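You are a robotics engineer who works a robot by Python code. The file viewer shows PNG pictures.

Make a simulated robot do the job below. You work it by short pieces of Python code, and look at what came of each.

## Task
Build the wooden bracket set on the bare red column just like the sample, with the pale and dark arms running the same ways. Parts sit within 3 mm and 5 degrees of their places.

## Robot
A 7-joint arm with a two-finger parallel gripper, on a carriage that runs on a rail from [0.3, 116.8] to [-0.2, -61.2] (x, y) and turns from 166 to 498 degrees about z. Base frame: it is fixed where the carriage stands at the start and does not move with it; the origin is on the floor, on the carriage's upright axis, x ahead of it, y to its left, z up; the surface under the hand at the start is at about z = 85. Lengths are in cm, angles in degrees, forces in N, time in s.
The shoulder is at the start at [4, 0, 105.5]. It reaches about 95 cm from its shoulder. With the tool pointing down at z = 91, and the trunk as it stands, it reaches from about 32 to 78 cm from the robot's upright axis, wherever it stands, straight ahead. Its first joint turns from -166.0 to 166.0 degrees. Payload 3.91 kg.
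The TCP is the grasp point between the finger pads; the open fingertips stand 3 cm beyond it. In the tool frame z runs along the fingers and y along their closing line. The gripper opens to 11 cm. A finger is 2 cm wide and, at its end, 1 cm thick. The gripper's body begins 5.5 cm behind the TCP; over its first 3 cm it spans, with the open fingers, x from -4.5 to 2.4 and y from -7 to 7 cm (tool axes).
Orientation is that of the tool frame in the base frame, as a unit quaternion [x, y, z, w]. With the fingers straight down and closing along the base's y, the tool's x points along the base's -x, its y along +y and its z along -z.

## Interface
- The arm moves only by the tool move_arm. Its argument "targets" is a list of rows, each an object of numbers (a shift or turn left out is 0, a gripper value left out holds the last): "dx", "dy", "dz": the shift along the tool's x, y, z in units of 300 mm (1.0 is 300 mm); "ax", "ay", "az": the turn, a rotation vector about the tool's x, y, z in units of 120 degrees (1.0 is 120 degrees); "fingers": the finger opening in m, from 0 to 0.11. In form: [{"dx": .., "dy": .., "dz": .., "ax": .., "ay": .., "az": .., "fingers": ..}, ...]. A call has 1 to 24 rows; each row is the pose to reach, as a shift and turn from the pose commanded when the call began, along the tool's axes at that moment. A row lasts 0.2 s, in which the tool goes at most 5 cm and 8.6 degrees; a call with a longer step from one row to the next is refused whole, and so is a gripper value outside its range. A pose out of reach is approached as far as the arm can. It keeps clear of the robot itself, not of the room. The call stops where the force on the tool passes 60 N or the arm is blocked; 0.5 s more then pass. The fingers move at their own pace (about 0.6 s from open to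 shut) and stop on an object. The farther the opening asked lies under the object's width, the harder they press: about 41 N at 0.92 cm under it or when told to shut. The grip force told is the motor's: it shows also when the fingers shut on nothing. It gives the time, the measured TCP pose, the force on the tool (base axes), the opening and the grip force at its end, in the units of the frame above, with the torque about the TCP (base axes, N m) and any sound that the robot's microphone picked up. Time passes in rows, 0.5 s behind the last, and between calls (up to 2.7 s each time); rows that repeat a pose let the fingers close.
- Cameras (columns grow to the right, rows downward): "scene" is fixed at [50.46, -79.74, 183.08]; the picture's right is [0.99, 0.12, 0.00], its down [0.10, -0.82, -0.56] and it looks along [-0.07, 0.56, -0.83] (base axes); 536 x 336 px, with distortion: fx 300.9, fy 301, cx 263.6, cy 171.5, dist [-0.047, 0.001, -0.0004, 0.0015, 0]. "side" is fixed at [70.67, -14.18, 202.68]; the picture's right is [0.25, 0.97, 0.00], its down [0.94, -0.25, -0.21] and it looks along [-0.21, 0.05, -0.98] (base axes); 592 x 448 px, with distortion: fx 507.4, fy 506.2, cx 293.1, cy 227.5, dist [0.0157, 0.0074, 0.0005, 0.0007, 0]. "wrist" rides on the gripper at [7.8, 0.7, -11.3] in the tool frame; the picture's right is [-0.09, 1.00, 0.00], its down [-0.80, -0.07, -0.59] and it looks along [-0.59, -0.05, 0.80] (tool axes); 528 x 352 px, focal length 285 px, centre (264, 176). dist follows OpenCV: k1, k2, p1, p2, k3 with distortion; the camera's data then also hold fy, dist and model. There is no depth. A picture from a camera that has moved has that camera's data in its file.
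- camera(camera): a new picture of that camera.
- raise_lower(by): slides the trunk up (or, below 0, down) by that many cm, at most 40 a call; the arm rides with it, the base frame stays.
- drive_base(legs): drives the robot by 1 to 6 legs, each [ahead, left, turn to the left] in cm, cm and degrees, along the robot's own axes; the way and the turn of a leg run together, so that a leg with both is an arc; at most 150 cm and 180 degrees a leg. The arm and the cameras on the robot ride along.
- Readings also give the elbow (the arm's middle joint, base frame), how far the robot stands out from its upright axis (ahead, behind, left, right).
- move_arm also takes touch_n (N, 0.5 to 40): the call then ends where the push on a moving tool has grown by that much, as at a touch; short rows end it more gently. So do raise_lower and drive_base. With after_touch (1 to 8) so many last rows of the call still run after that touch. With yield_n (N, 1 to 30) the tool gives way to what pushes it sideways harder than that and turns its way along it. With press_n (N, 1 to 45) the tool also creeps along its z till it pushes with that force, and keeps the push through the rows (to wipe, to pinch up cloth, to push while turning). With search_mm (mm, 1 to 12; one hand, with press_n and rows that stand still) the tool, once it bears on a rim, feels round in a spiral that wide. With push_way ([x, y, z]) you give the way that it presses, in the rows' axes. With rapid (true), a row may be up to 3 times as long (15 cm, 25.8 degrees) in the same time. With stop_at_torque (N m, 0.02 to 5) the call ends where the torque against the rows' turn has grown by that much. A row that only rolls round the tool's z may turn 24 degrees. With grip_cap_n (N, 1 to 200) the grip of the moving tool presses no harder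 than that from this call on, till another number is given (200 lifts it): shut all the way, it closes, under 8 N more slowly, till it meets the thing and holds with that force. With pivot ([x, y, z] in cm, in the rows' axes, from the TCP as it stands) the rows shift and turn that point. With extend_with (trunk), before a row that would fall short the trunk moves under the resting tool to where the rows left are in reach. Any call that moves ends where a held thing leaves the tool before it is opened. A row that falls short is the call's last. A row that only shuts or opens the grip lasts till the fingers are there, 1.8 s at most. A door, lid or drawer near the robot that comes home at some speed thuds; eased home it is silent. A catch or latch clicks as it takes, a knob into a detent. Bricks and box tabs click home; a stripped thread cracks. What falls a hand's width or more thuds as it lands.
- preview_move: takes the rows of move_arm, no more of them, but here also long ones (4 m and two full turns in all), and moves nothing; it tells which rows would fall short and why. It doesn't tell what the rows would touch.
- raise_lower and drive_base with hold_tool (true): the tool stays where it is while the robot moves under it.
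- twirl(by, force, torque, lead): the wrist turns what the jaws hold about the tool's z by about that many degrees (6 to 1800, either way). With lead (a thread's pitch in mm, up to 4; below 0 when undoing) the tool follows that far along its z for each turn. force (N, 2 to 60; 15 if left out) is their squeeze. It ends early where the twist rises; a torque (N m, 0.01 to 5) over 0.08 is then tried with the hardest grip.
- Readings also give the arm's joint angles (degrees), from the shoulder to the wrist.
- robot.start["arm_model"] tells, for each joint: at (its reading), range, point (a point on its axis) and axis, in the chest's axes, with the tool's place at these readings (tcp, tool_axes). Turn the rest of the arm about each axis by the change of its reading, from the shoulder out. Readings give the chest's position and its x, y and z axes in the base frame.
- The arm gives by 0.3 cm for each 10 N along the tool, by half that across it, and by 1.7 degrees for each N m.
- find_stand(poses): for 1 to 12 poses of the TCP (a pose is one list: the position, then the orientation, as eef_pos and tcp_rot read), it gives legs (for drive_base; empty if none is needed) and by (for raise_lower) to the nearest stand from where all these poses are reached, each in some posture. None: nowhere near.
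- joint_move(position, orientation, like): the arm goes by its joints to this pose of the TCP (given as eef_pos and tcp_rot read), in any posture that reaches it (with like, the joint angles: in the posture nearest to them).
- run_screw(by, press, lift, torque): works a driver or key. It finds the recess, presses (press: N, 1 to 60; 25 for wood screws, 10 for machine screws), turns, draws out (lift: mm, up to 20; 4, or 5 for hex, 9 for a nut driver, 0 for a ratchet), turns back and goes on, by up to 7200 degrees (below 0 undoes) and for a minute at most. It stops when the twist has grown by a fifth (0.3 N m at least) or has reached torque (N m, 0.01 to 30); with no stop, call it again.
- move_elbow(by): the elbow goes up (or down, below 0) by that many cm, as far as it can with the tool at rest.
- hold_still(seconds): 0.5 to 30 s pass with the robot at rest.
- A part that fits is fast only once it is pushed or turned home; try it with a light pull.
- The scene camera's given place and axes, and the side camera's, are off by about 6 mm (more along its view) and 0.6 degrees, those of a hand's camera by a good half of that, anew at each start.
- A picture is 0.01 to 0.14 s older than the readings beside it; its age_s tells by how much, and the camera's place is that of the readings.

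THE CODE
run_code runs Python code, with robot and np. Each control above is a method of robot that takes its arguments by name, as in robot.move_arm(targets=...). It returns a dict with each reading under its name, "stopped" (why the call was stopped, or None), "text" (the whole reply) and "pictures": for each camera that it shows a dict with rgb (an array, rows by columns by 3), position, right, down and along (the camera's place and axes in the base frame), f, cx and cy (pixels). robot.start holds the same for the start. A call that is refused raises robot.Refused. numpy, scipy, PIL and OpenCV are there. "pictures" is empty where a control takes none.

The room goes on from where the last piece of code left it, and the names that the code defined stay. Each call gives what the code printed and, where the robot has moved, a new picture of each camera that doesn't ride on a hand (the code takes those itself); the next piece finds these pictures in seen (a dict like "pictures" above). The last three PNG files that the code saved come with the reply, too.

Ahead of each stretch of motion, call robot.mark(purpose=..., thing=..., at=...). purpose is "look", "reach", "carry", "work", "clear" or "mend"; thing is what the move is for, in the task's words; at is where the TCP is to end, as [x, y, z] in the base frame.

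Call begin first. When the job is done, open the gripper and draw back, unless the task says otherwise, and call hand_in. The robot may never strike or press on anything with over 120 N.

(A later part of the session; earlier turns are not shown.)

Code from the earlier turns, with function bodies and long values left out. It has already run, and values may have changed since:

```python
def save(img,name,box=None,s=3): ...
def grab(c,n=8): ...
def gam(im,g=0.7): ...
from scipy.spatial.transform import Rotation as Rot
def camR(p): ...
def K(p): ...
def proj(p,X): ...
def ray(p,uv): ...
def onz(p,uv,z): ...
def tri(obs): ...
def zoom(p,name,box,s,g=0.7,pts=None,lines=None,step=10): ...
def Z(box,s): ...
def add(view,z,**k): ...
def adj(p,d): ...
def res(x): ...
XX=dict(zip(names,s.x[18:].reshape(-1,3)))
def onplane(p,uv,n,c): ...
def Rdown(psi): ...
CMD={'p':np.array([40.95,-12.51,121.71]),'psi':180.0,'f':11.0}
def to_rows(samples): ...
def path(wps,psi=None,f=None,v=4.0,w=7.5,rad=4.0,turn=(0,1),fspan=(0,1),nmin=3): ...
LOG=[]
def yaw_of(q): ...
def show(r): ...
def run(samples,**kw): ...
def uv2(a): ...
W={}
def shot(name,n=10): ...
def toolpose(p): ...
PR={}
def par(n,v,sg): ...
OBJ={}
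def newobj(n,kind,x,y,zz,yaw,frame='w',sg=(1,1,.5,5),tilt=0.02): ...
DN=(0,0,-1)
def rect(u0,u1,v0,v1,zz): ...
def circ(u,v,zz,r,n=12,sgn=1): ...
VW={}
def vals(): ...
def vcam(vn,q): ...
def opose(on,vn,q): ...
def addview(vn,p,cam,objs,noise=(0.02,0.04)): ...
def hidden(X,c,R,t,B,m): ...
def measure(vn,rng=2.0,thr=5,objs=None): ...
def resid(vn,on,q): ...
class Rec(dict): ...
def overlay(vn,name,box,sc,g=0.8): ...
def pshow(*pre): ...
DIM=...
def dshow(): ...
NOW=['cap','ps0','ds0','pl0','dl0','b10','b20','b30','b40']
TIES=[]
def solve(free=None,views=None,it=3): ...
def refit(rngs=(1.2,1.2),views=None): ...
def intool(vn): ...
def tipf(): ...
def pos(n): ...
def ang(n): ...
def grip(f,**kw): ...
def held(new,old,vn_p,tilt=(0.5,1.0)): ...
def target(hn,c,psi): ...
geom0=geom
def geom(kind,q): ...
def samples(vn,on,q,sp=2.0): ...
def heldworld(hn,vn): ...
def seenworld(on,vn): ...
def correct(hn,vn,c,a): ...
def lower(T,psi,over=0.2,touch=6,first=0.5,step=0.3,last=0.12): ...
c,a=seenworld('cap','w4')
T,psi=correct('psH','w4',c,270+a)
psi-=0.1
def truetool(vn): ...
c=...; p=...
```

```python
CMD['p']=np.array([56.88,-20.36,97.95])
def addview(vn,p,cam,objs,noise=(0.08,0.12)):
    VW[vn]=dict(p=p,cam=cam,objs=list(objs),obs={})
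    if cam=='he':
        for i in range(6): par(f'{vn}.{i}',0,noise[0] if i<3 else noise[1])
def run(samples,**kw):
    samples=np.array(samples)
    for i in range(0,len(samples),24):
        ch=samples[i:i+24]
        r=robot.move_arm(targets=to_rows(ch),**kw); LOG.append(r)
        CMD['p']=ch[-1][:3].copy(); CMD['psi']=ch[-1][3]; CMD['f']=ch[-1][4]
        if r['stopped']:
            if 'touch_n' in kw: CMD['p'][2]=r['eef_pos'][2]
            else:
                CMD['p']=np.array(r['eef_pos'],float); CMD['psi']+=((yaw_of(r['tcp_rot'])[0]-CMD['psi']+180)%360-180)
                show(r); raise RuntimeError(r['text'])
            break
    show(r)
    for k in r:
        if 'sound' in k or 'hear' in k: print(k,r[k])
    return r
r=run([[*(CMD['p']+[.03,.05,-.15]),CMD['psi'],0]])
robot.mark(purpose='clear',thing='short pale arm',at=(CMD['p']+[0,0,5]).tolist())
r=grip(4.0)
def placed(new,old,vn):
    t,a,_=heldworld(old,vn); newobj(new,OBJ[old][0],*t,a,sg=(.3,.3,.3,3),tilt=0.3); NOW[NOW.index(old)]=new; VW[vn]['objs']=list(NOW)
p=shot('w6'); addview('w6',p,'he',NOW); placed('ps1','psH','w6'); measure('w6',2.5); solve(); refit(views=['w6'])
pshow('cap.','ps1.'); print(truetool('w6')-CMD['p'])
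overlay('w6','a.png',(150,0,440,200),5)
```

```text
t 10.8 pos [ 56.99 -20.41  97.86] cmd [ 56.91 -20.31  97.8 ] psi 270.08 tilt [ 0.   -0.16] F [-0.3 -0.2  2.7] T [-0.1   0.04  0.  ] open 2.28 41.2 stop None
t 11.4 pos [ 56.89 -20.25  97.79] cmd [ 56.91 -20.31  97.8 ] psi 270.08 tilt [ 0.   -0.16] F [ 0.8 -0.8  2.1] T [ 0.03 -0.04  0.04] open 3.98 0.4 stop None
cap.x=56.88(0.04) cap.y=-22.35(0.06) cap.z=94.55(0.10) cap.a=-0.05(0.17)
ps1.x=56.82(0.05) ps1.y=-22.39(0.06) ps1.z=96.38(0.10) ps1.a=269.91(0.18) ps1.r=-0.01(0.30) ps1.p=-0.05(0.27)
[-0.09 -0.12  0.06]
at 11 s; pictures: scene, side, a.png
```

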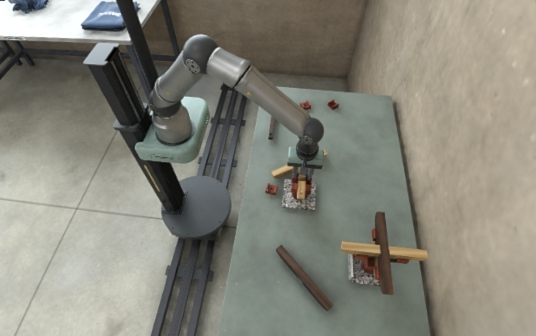

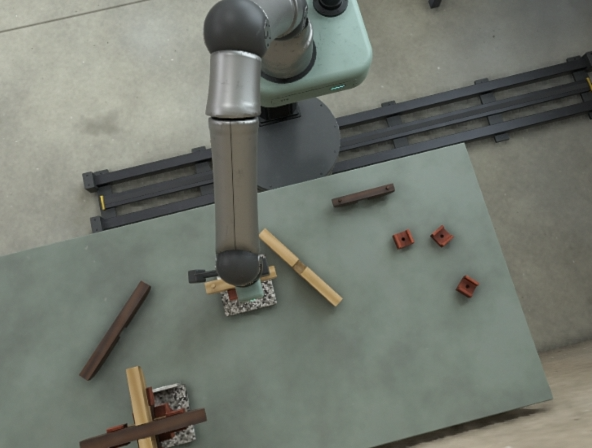

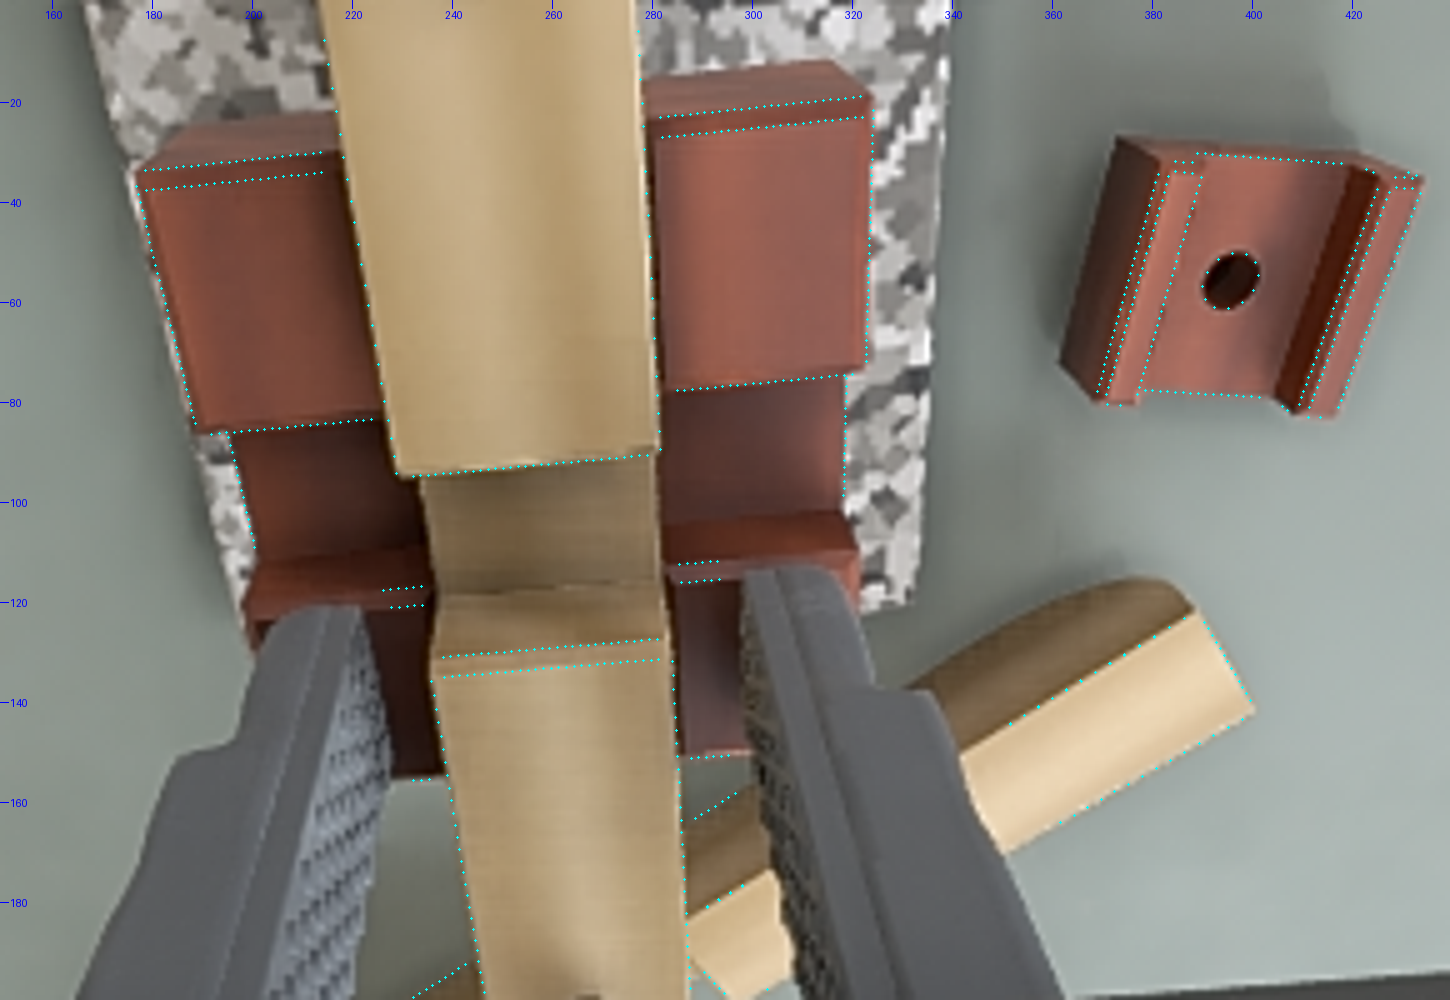

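```python
g=pos('ds0')+2.5*uv2(ang('ds0'))+[0,0,3-1.2]; print(g,ang('ds0'))
robot.mark(purpose='reach',thing='short dark arm',at=g.tolist())
sm=path([CMD['p']+[0,0,6.5],[g[0],g[1],103],g+[0,0,5]],psi=180+ang('ds0'),f=4.0,rad=5)
r=run(sm)
def look(vn,box=(100,0,460,220),sc=4,rng=3,fn='a.png'):
    p=shot(vn); addview(vn,p,'he',NOW); measure(vn,rng); solve(it=4); refit((2,1.2,1.2),views=[vn])
    print(vn,'vis-cmd',truetool(vn)-CMD['p'],'cam-cmd',toolpose(p)[0]-CMD['p'],{on:(len(VW[vn]['obs'][on]['t']),round(float(np.median(np.abs(resid(vn,on,vals())))),2)) for on in VW[vn]['obs']})
    overlay(vn,fn,box,sc); return p
p=look('w7',(0,0,400,230),3.6); pshow('ds0.','he')
```

```text
[43.33 11.96 89.61] 90.78559111694496
t 15.0 pos [43.17 12.08 94.68] cmd [43.33 11.96 94.61] psi 270.97 tilt [-0.    0.16] F [-0.1 -0.5  0.1] T [-0.03  0.01 -0.01] open 3.98 0.0 stop None
w7 vis-cmd [-0.07 -0.08  0.1 ] cam-cmd [-0.05 -0.06  0.06] {'ds0': (80, 0.2), 'b20': (116, 0.29)}
ds0.x=43.40(0.06) ds0.y=9.47(0.07) ds0.z=87.81(0.10) ds0.a=90.56(0.16)
he0=0.14(0.04) he1=0.11(0.07) he2=0.26(0.09) he3=-0.06(0.11) he4=0.00(0.11) he5=-0.36(0.11)
at 15 s; pictures: scene, side, a.png
```

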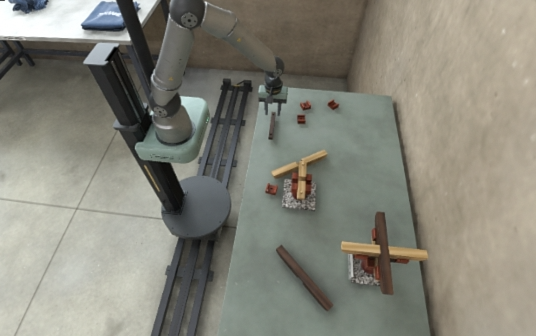

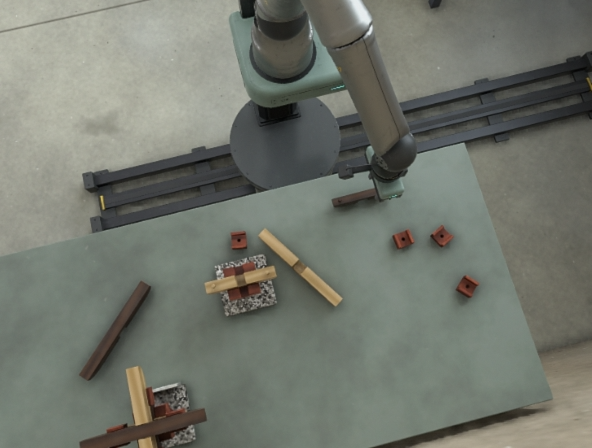

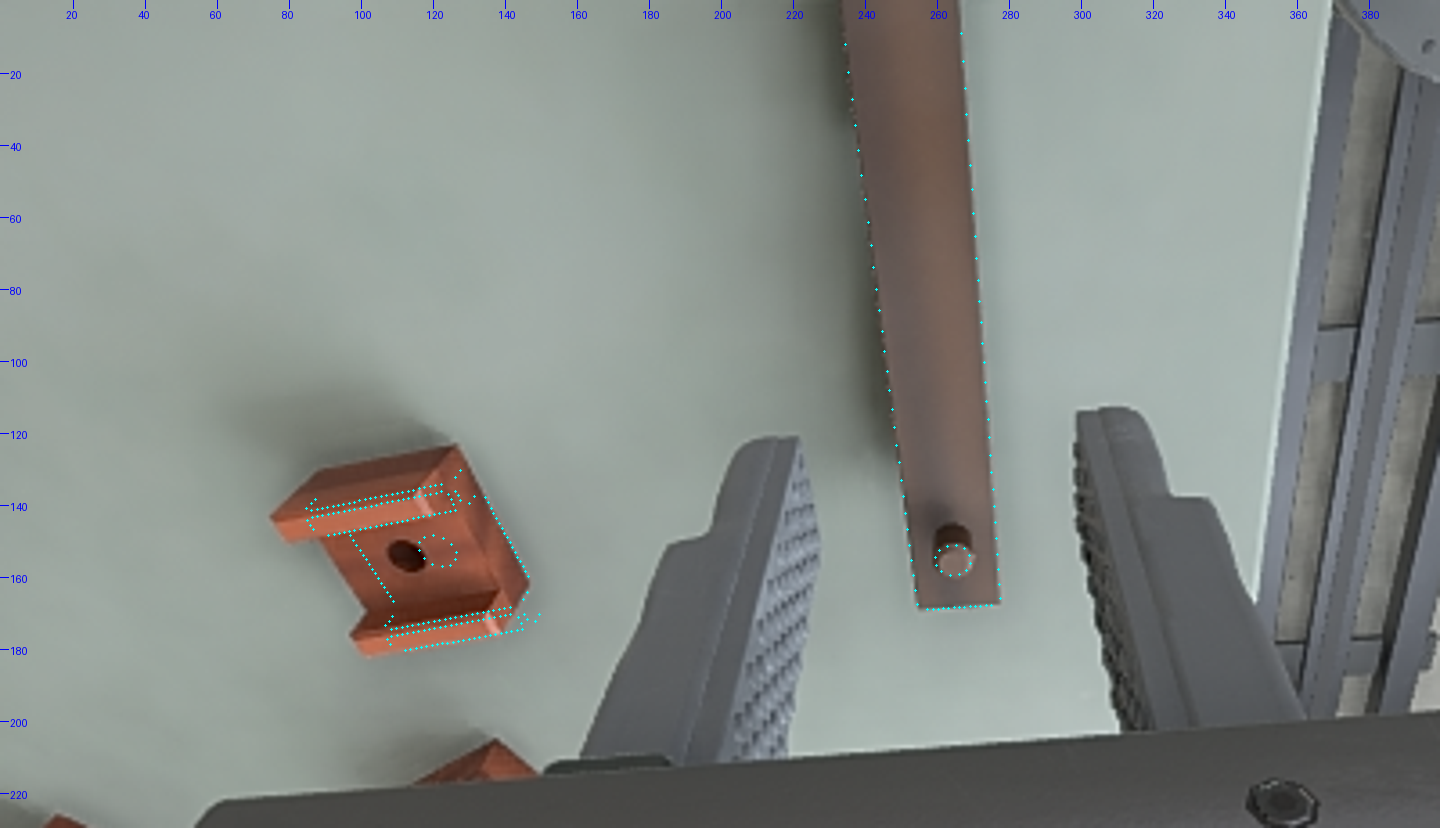

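```python
geom00=geom0
def geom0(kind,q):
    E,B=geom00(kind,q)
    if kind=='blk':
        l=q['bL']/2;w=q['bW']/2;F=q['bF']; X=[(a,b,DN,n2) for a,b,_,n2 in rect(-l,l,-w,w,-F)]
        for sg in(-1,1):
            for sv in(-1,1): X.append(((sg*l,sv*w,-F),(sg*l,sv*w,0),(sg,0,0),(0,sv,0)))
        E=np.concatenate([E,np.array(X,float)])
    return E,B
DIM.append('bF')
pshow('b10.','b20.','b30.','b40.')
X=onz(vcam('w7',vals()),(406/3.6-.5,556/3.6-.5),pos('b20')[2])[0]; print(X)
PR['b20.x'][0],PR['b20.y'][0]=X[:2]
for n in ['b3','b4']:
    PR[n+'0.x'][0],PR[n+'0.y'][0]=XX[n][:2]+(X-XX['b2'])[:2]
for c in ['side','scene']: addview(c+'1',grab(c,3),c,[o for o in NOW if o!='ds0'])
refit((1.5,1.2,1.2,1.2))
pshow('he',*[n+'.' for n in NOW]); dshow()
overlay('w7','a.png',(60,100,300,200),6); overlay('w6','b.png',(350,10,450,100),9); overlay('side1','c.png',(160,170,490,330),4.5)
```

```text
b10.x=46.40(0.04) b10.y=-21.49(0.05) b10.z=85.97(0.10) b10.a=81.00(0.23)
b20.x=55.12(0.09) b20.y=15.74(0.08) b20.z=85.97(0.10) b20.a=7.48(0.72)
b30.x=57.45(0.11) b30.y=24.29(0.14) b30.z=85.97(0.10) b30.a=115.56(2.25)
b40.x=69.94(0.12) b40.y=26.72(0.13) b40.z=85.97(0.10) b40.a=43.90(2.95)
[55.88 15.8  85.97]
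he0=0.11(0.04) he1=0.10(0.07) he2=0.30(0.09) he3=-0.01(0.11) he4=-0.08(0.10) he5=-0.40(0.10)
cap.x=56.88(0.04) cap.y=-22.37(0.05) cap.z=94.58(0.10) cap.a=-0.12(0.14)
ps1.x=56.83(0.04) ps1.y=-22.39(0.06) ps1.z=96.38(0.10) ps1.a=269.84(0.15) ps1.r=-0.01(0.29) ps1.p=-0.06(0.27)
ds0.x=43.40(0.06) ds0.y=9.45(0.07) ds0.z=87.83(0.09) ds0.a=90.57(0.16)
pl0.x=56.21(0.05) pl0.y=-9.33(0.05) pl0.z=87.83(0.09) pl0.a=33.01(0.14)
dl0.x=59.53(0.09) dl0.y=-52.58(0.09) dl0.z=87.83(0.09) dl0.a=135.00(0.15)
b10.x=46.41(0.04) b10.y=-21.48(0.05) b10.z=86.00(0.10) b10.a=81.02(0.19)
b20.x=55.75(0.08) b20.y=15.80(0.08) b20.z=86.00(0.10) b20.a=6.63(0.37)
b30.x=57.27(0.09) b30.y=24.72(0.09) b30.z=86.00(0.10) b30.a=117.12(1.07)
b40.x=69.96(0.11) b40.y=26.73(0.11) b40.z=86.00(0.10) b40.a=43.36(2.11)
Ls=14.97 Ll=24.02 Wp=2.40 Wds=1.78 Wl=2.40 H=2.97 Ns=1.86 Nl=2.52 pu=5.80 ph=0.73 pr=0.36 cW=6.84 cSx=1.88 cSy=2.50 cD=1.30 bL=3.41 bW=3.81 bC=2.54 bE=0.99 br=0.41 du=-0.07 dv=0.13 bias=-0.02 chA=0.01 chN=0.15 chC=0.14 chCi=0.15 chB=0.12 chBi=0.12 bF=1.18
at 15 s; pictures: a.png, b.png, c.png
```

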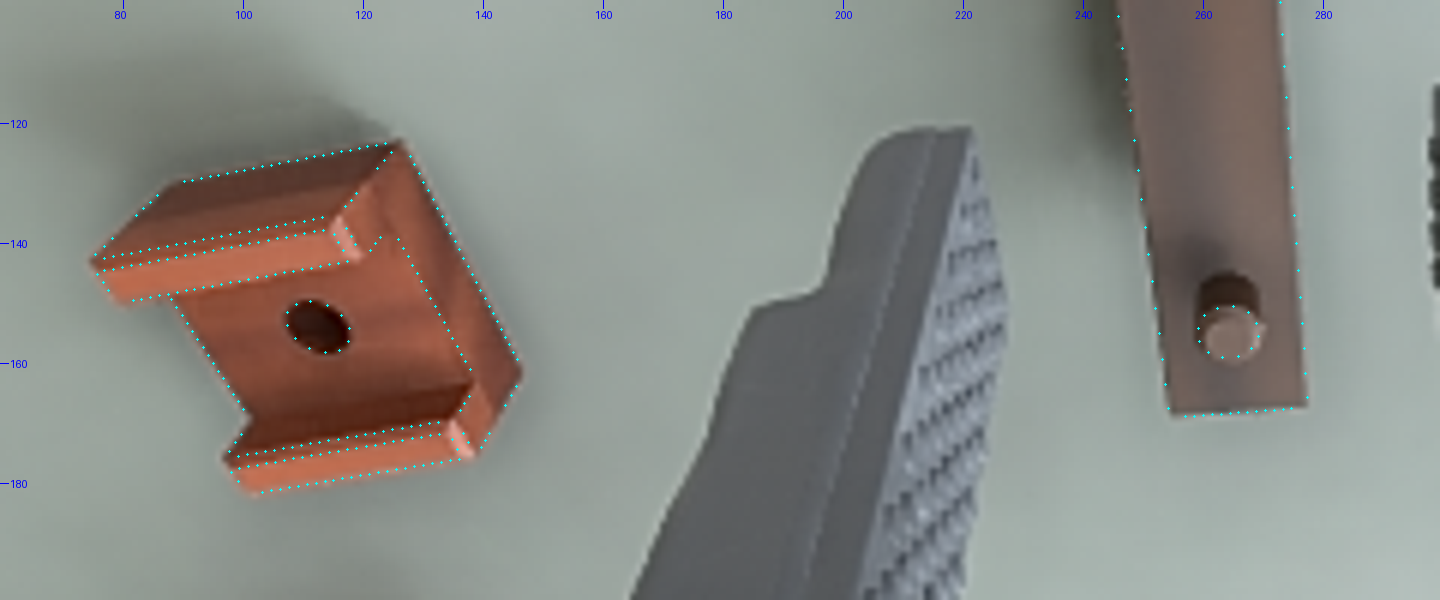

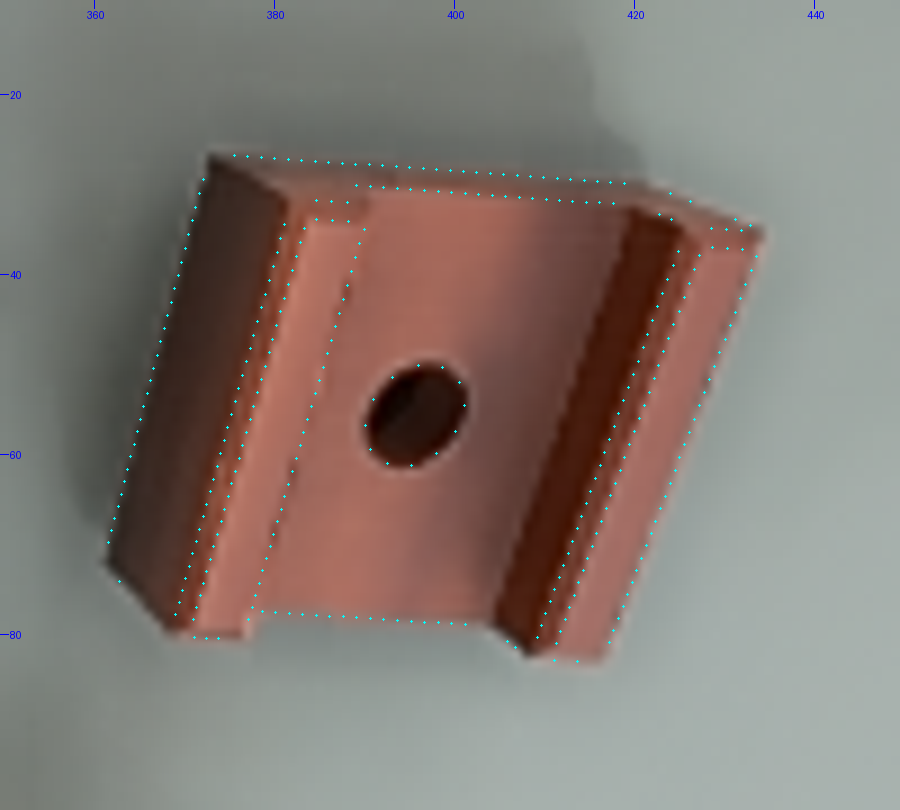

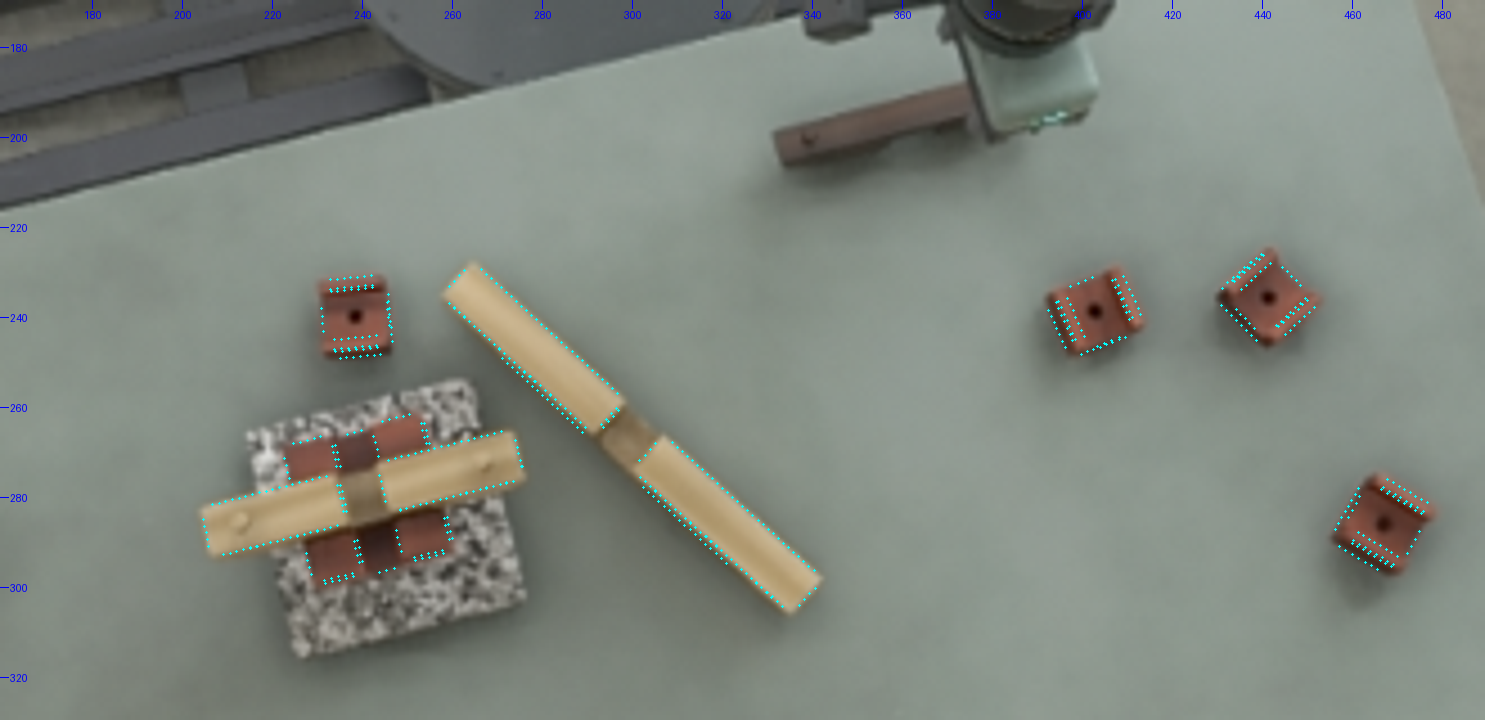

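```python
geom01=geom0
def geom0(kind,q):
    E,B=geom01(kind,q)
    if kind in('ps','ds'):
        X=[]
        for su in(-1,1): X+=[(a,b,n2,n2) for a,b,_,n2 in circ(su*q['pu'],0,0,q['pr'])]
        E=np.concatenate([E,np.array(X,float)])
    return E,B
g=pos('ds0')+2.8*uv2(ang('ds0'))+[0.04,0.04,3-1.25]
robot.mark(purpose='reach',thing='short dark arm',at=g.tolist())
r=run(path([g],psi=180+ang('ds0'),f=3.4,v=2.5))
r=grip(0)
p=shot('w8'); held('dsH','ds0',p); addview('w8',p,'he',NOW); measure('w8',3); solve(); refit(); pshow('dsH.'); dshow()
overlay('w8','a.png',(170,90,350,220),8)
```

```text
t 16.1 pos [43.36 12.23 89.6 ] cmd [43.41 12.29 89.58] psi 270.65 tilt [-0.16 -0.  ] F [0.3 0.3 0.7] T [-0.02  0.01 -0.04] open 3.29 0.0 stop None
t 16.7 pos [43.37 12.23 89.61] cmd [43.41 12.29 89.58] psi 270.65 tilt [-0.16 -0.  ] F [ 0.6 -0.6  0. ] T [-0.04  0.03  0.02] open 1.69 40.9 stop None
expected in hand [ 2.81  0.02 -1.88] 0.022073675165870554
dsH.x=2.76(0.13) dsH.y=0.03(0.03) dsH.z=-1.83(0.12) dsH.a=0.26(0.21) dsH.r=-0.02(0.49) dsH.p=-0.09(0.92)
Ls=14.97 Ll=24.02 Wp=2.40 Wds=1.78 Wl=2.40 H=2.97 Ns=1.86 Nl=2.52 pu=5.77 ph=0.75 pr=0.37 cW=6.84 cSx=1.88 cSy=2.50 cD=1.30 bL=3.41 bW=3.81 bC=2.52 bE=1.00 br=0.41 du=-0.04 dv=0.10 bias=-0.03 chA=0.01 chN=0.15 chC=0.14 chCi=0.15 chB=0.12 chBi=0.12 bF=1.19
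at 17 s; pictures: scene, side, a.png
```

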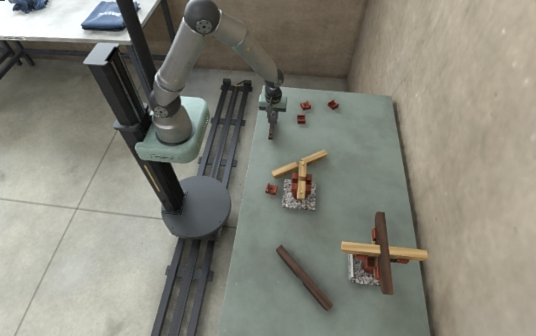

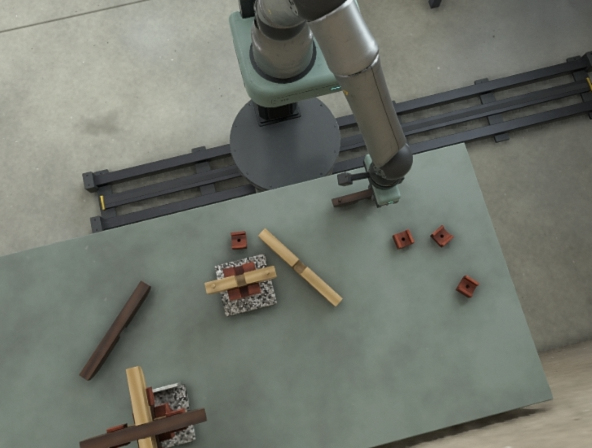

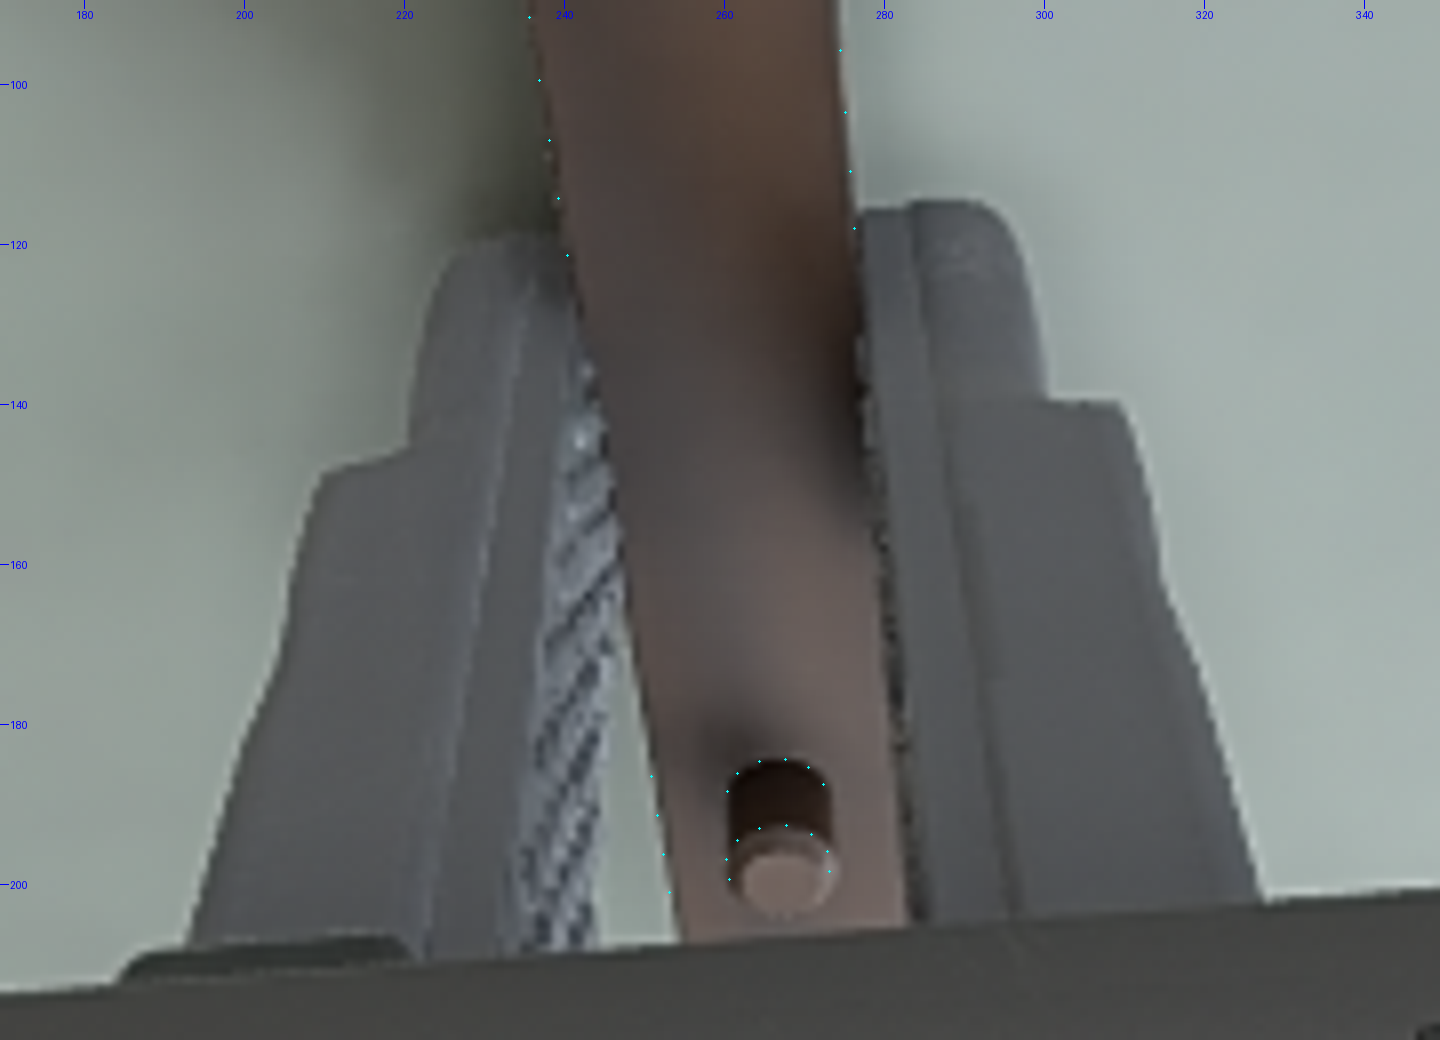

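```python
def poseprior(vn,usecmd=True):
    p=VW[vn]['p']; tp,tR=toolpose(p); est=np.mean([tp,p['eef']]+([p['cmd'][0]] if usecmd else []),0)
    Rs=[tR,Rot.from_quat(p['quat']).as_matrix()]+([Rdown(p['cmd'][1])] if usecmd else [])
    Re=Rot.from_matrix(Rs).mean().as_matrix(); d=np.r_[tp-est,np.degrees(Rot.from_matrix(tR@Re.T).as_rotvec())]
    for i in range(6): PR[f'{vn}.{i}'][1:]=[d[i],(0.055 if i<3 else 0.09)*(1 if usecmd else 1.25)]
for vn in VW:
    if vn[0]=='w': poseprior(vn,vn not in('w5','w6'))
refit(); pshow('dsH.','cap.','ps1.')
psi=180+ang('cap')-0.1
c=np.array([pos('ps1')[0],(pos('ps1')[1]+pos('cap')[1])/2,pos('ps1')[2]])
T=target('dsH',c,psi); print(T)
robot.mark(purpose='carry',thing='short dark arm',at=T.tolist())
sm=path([CMD['p']+[0,0,13],[T[0],T[1],107],T+[0,0,3.7]],psi=psi,rad=7,turn=(0.15,0.9))
r=run(sm)
def look(vn,box=(100,0,460,220),sc=4,rng=3,fn='a.png',usecmd=True,pre=None):
    p=shot(vn); addview(vn,p,'he',NOW); poseprior(vn,usecmd)
    for i in range(6): PR[f'{vn}.{i}'][0]=PR[f'{vn}.{i}'][1]
    if pre: pre(p); VW[vn]['objs']=list(NOW)
    measure(vn,rng); solve(it=3); refit((2,1.2,1.2),views=[vn])
    print(vn,'vis-cmd',truetool(vn)-CMD['p'],'cam-cmd',toolpose(p)[0]-CMD['p'],{on:(len(VW[vn]['obs'][on]['t']),round(float(np.median(np.abs(resid(vn,on,vals())))),2)) for on in VW[vn]['obs']})
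    overlay(vn,fn,box,sc); return p
p=look('w9',(110,0,410,210),5); pshow('dsH.','cap.','ps1.','he'); dshow()
print(heldworld('dsH','w9'),seenworld('cap','w9'),seenworld('ps1','w9'))
```

```text
dsH.x=2.75(0.12) dsH.y=0.03(0.02) dsH.z=-1.82(0.11) dsH.a=0.39(0.20) dsH.r=0.02(0.49) dsH.p=0.05(0.92)
cap.x=56.92(0.04) cap.y=-22.31(0.04) cap.z=94.57(0.09) cap.a=-0.07(0.12)
ps1.x=56.88(0.04) ps1.y=-22.32(0.05) ps1.z=96.33(0.09) ps1.a=269.88(0.13) ps1.r=-0.01(0.29) ps1.p=-0.07(0.26)
[ 59.63 -22.29  98.15]
t 18.2 pos [43.49 11.97 97.82] cmd [43.49 11.97 97.82] psi 264.89 tilt [0.09 0.24] F [ 0.2 -0.6  0.1] T [-0.03  0.01  0.03] open 0.01 32.6 stop stopped in row 5: the held thing left the tool; the commanded pose is now the measured one
Traceback (most recent call last):
  File "code23", line 15, in <module>
    r=run(sm)
  File "code19", line 17, in run
    show(r); raise RuntimeError(r['text'])
             ^^^^^^^^^^^^^^^^^^^^^^^^^^^^^
RuntimeError: time: 18.2
eef_pos: [43.49, 11.97, 97.82]
tcp_rot: [-0.675, 0.738, 0.001, 0.002]
contact_force: [0.2, -0.6, 0.1]
ft_torque: [-0.03, 0.01, 0.03]
opening: 0.01
finger_force: 32.6
joint angles: [2.4, 15.5, 21.8, 120.8, -8.0, 44.8, -60.6]
elbow: [17.73, 0.99, 141.18]
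joints allow a turn about the tool's z of: [250.0, -160.0]
trunk travel left (down, up): [-50.0, 9.0]
robot x, y, heading: [-0.39, -0.19, 0.0]
stands out: [49.2, 20.9, 137.8, 82.2]
chest position: [-0.06, -0.01, 105.44]
chest axes: [[1.0, 0.0, 0.0003], [0.0, 1.0, 0.0], [-0.0003, 0.0, 1.0]]
stopped in row 5: the held thing left the tool; the commanded pose is now the measured one
at 18 s; pictures: scene, side
```

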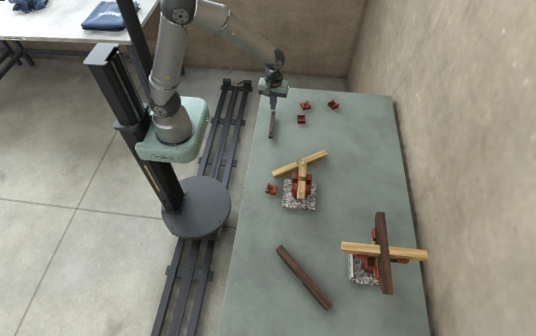

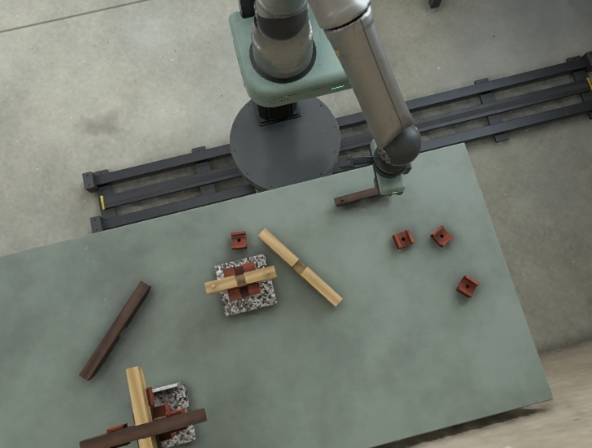

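```python
p=shot('w9'); sd=grab('side',3); sc_=grab('scene',3)
zoom(p,'a.png',(0,0,400,230),3.6,g=0.8,step=20); zoom(sd,'b.png',(315,160,430,230),10); zoom(sc_,'c.png',(250,90,300,150),14)
for r_ in LOG[-3:-1]: print(r_['text'])
print(sm[:6])
```

```text
time: 16.1
eef_pos: [43.36, 12.23, 89.6]
tcp_rot: [0.711, -0.703, -0.001, 0.001]
contact_force: [0.3, 0.3, 0.7]
ft_torque: [-0.02, 0.01, -0.04]
opening: 3.29
finger_force: 0.0
joint angles: [-0.7, 25.4, 19.2, 123.8, -14.7, 33.1, -60.0]
elbow: [23.52, 1.57, 138.1]
joints allow a turn about the tool's z of: [300.0, -160.0]
trunk travel left (down, up): [-50.0, 9.0]
robot x, y, heading: [-0.39, -0.19, 0.0]
stands out: [49.4, 20.9, 137.8, 82.2]
chest position: [-0.03, -0.01, 105.44]
chest axes: [[1.0, 0.0, 0.0], [0.0, 1.0, 0.0], [0.0, 0.0, 1.0]]
time: 16.7
eef_pos: [43.37, 12.23, 89.61]
tcp_rot: [0.711, -0.703, -0.001, 0.001]
contact_force: [0.6, -0.6, 0.0]
mean force: [0.05, -0.01, 0.14]
ft_torque: [-0.04, 0.03, 0.02]
opening: 1.69
finger_force: 40.9
joint angles: [-0.7, 25.4, 19.2, 123.8, -14.7, 33.1, -59.9]
elbow: [23.52, 1.57, 138.1]
joints allow a turn about the tool's z of: [300.0, -160.0]
trunk travel left (down, up): [-50.0, 9.0]
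robot x, y, heading: [-0.39, -0.19, 0.0]
stands out: [49.4, 20.9, 137.8, 82.2]
chest position: [-0.03, -0.01, 105.44]
chest axes: [[1.0, 0.0, 0.0], [0.0, 1.0, 0.0], [0.0, 0.0, 1.0]]
[[ 43.41  12.29  89.97 270.57   0.  ]
 [ 43.41  12.29  91.14 270.57   0.  ]
 [ 43.41  12.29  93.09 270.53   0.  ]
 [ 43.41  12.29  95.81 268.25   0.  ]
 [ 43.64  11.81  99.23 262.47   0.  ]
 [ 44.61   9.73 102.05 254.98   0.  ]]
at 18 s; pictures: a.png, b.png, c.png
```

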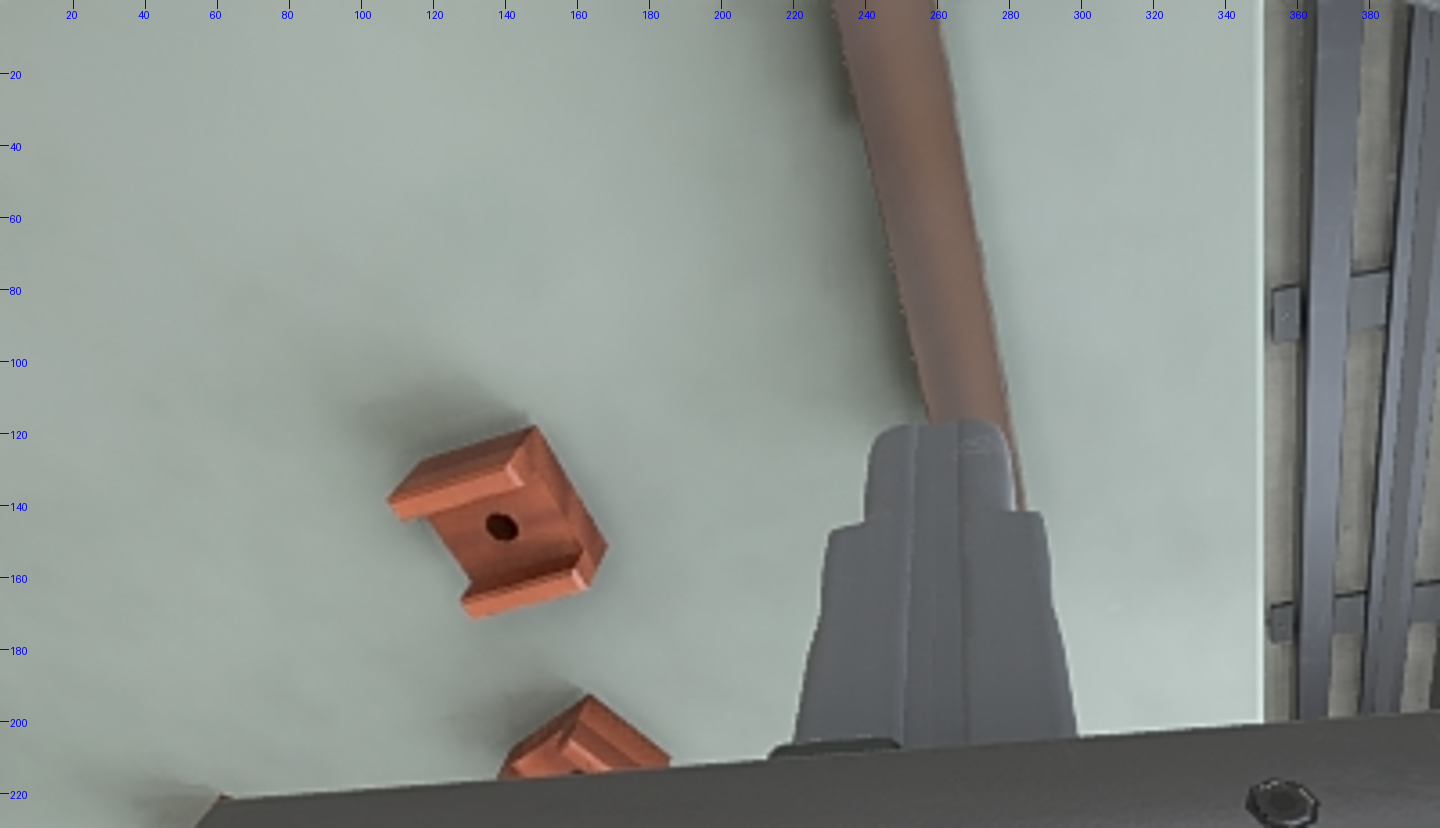

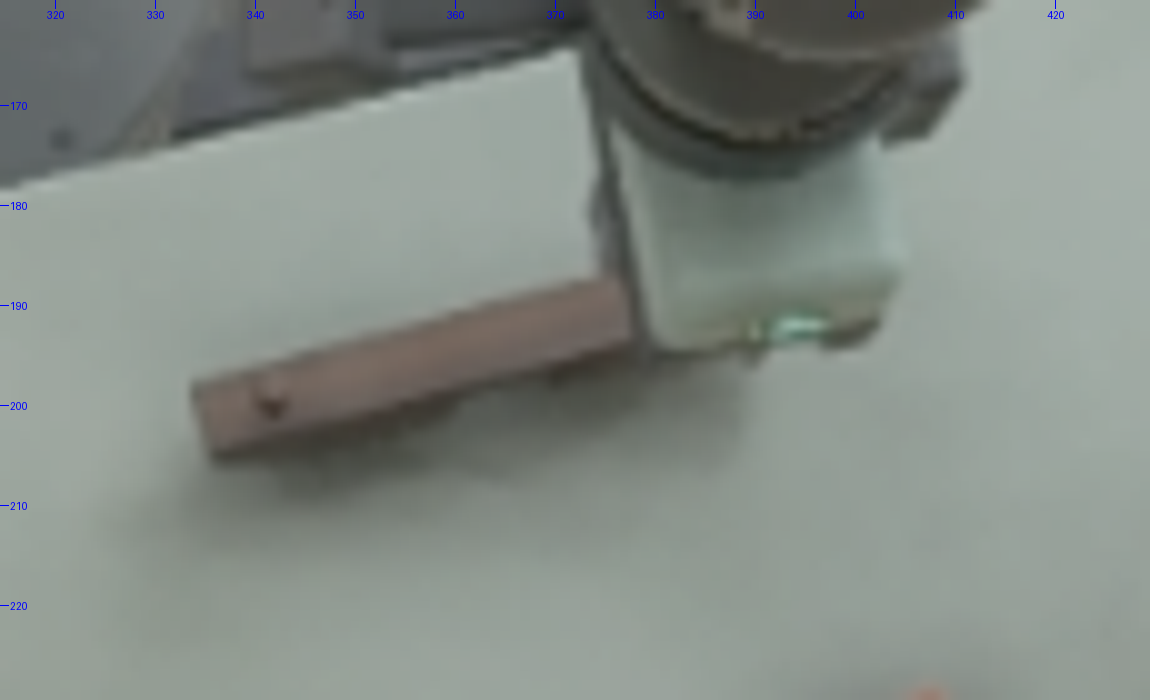

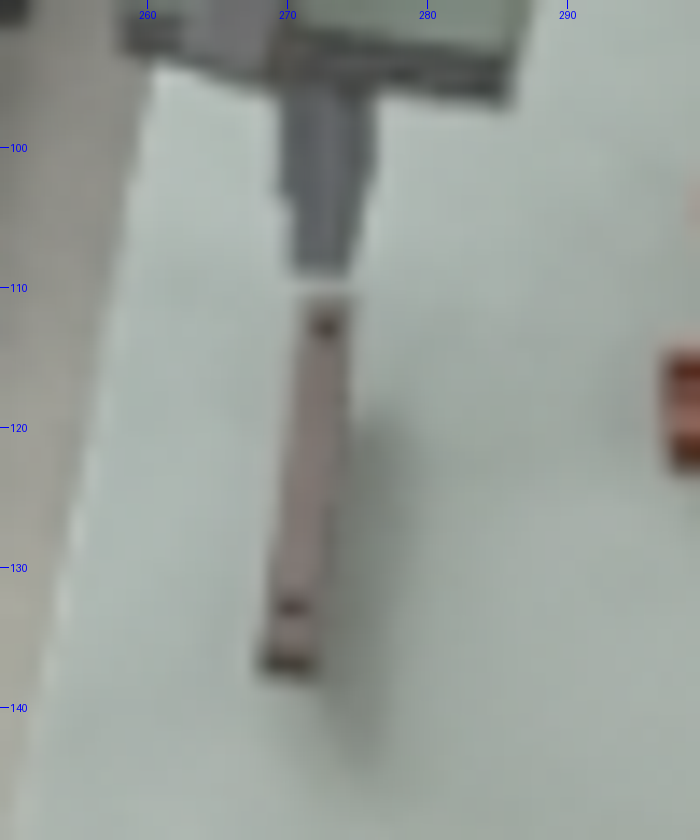

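```python
newobj('ds2','ds',*(pos('ds0')+[0,.65,0]),ang('ds0')); NOW[NOW.index('dsH')]='ds2'; TIES.append(({'ds2.z':1,'ps0.z':-1},0,.01))
addview('w9',W['w9'],'he',NOW); poseprior('w9',False); addview('side2',sd,'side',['ds2']); addview('scene2',sc_,'scene',['ds2'])
for vn in ['w9','side2','scene2']: measure(vn,2.5)
solve(); refit(views=['w9','side2','scene2']); pshow('ds0.','ds2.')
overlay('side2','b.png',(315,160,430,230),10)
print(truetool('w9'),CMD)
# the commanded pose is now the measured one, with its small lean: take the lean out on the way down
Rm=Rot.from_matrix([toolpose(W['w9'])[1],Rot.from_quat(W['w9']['quat']).as_matrix()]).mean().as_matrix()
print(np.degrees(Rm[:2,2]),np.degrees(np.arctan2(Rm[1,0],Rm[0,0]))%360, np.degrees(toolpose(W['w9'])[1][:2,2]))
```

```text
ds0.x=43.44(0.04) ds0.y=9.50(0.05) ds0.z=87.80(0.08) ds0.a=90.55(0.14)
ds2.x=43.36(0.04) ds2.y=9.92(0.28) ds2.z=87.80(0.08) ds2.a=91.05(0.25)
[43.43 11.96 97.9 ] {'p': array([43.49, 11.97, 97.82]), 'psi': np.float64(264.8943544748763), 'f': np.float64(0.0)}
[0.09 0.17] 264.92972807723464 [0.08 0.1 ]
at 18 s; pictures: b.png
```

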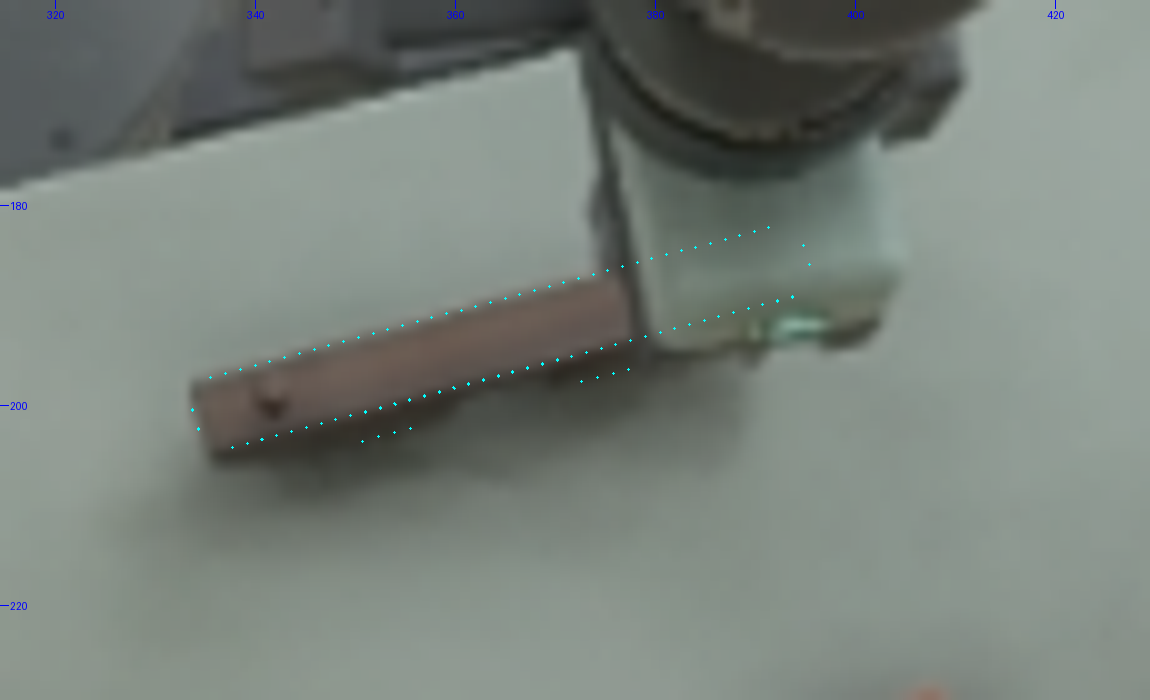

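```python
del VW['side2']; PR['ds2.y']=[10.13,10.13,.12]
CMD['p']=np.array([43.44,11.96,97.88]); CMD['psi']=264.93
CMD['lean']=Rot.from_rotvec(np.radians([0.13,-0.06,0])).as_matrix(); print(np.degrees((CMD['lean']@Rdown(265))[:2,2]))
def to_rows(samples):
    R0=CMD.pop('lean',np.eye(3))@Rdown(CMD['psi']); rows=[]
    for x,y,zz,psi,f in samples:
        d=R0.T@(np.array([x,y,zz])-CMD['p'])/30; a=np.degrees(Rot.from_matrix(R0.T@Rdown(psi)).as_rotvec())/120
        rows.append(dict(dx=float(d[0]),dy=float(d[1]),dz=float(d[2]),ax=float(a[0]),ay=float(a[1]),az=float(a[2]),fingers=float(np.clip(f/100,0,0.11))))
    return rows
def look(vn,box=(100,0,460,220),sc=4,rng=3,fn='a.png',usecmd=True,pre=None):
    p=shot(vn); addview(vn,p,'he',NOW); poseprior(vn,usecmd)
    for i in range(6): PR[f'{vn}.{i}'][0]=PR[f'{vn}.{i}'][1]
    if pre: pre(p); VW[vn]['objs']=list(NOW)
    measure(vn,rng); solve(it=3); refit((2,1.2,1.2),views=[vn])
    print(vn,'vis-cmd',truetool(vn)-CMD['p'],'cam-cmd',toolpose(p)[0]-CMD['p'],'camtilt',np.degrees(toolpose(p)[1][:2,2]),{on:(len(VW[vn]['obs'][on]['t']),round(float(np.median(np.abs(resid(vn,on,vals())))),2)) for on in VW[vn]['obs']})
    overlay(vn,fn,box,sc); return p
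g=pos('ds2')+2.45*uv2(ang('ds2'))+[0.0,0.0,3-1.8]
robot.mark(purpose='mend',thing='short dark arm',at=g.tolist())
r=run(path([g],psi=180+ang('ds2')-0.2,f=3.8,v=2.0,fspan=(0,0.3),turn=(0,0.7)))
p=look('w10',(170,90,350,220),8); pshow('ds2.'); print(truetool('w10')-pos('ds2'))
```

```text
[0.06 0.13]
t 19.8 pos [43.4  12.72 88.89] cmd [43.32 12.58 89.  ] psi 270.65 tilt [-0.08  0.24] F [ 0.2 -0.5 -0.1] T [-0.01 -0.01 -0.01] open 3.86 0.0 stop None
w10 vis-cmd [ 0.03  0.03 -0.09] cam-cmd [ 0.02 -0.   -0.07] camtilt [-0.09  0.1 ] {'ds2': (56, 0.23), 'b20': (207, 0.1)}
ds2.x=43.36(0.04) ds2.y=10.08(0.07) ds2.z=87.80(0.08) ds2.a=90.90(0.15)
[-0.01  2.52  1.12]
at 20 s; pictures: scene, side, a.png
```

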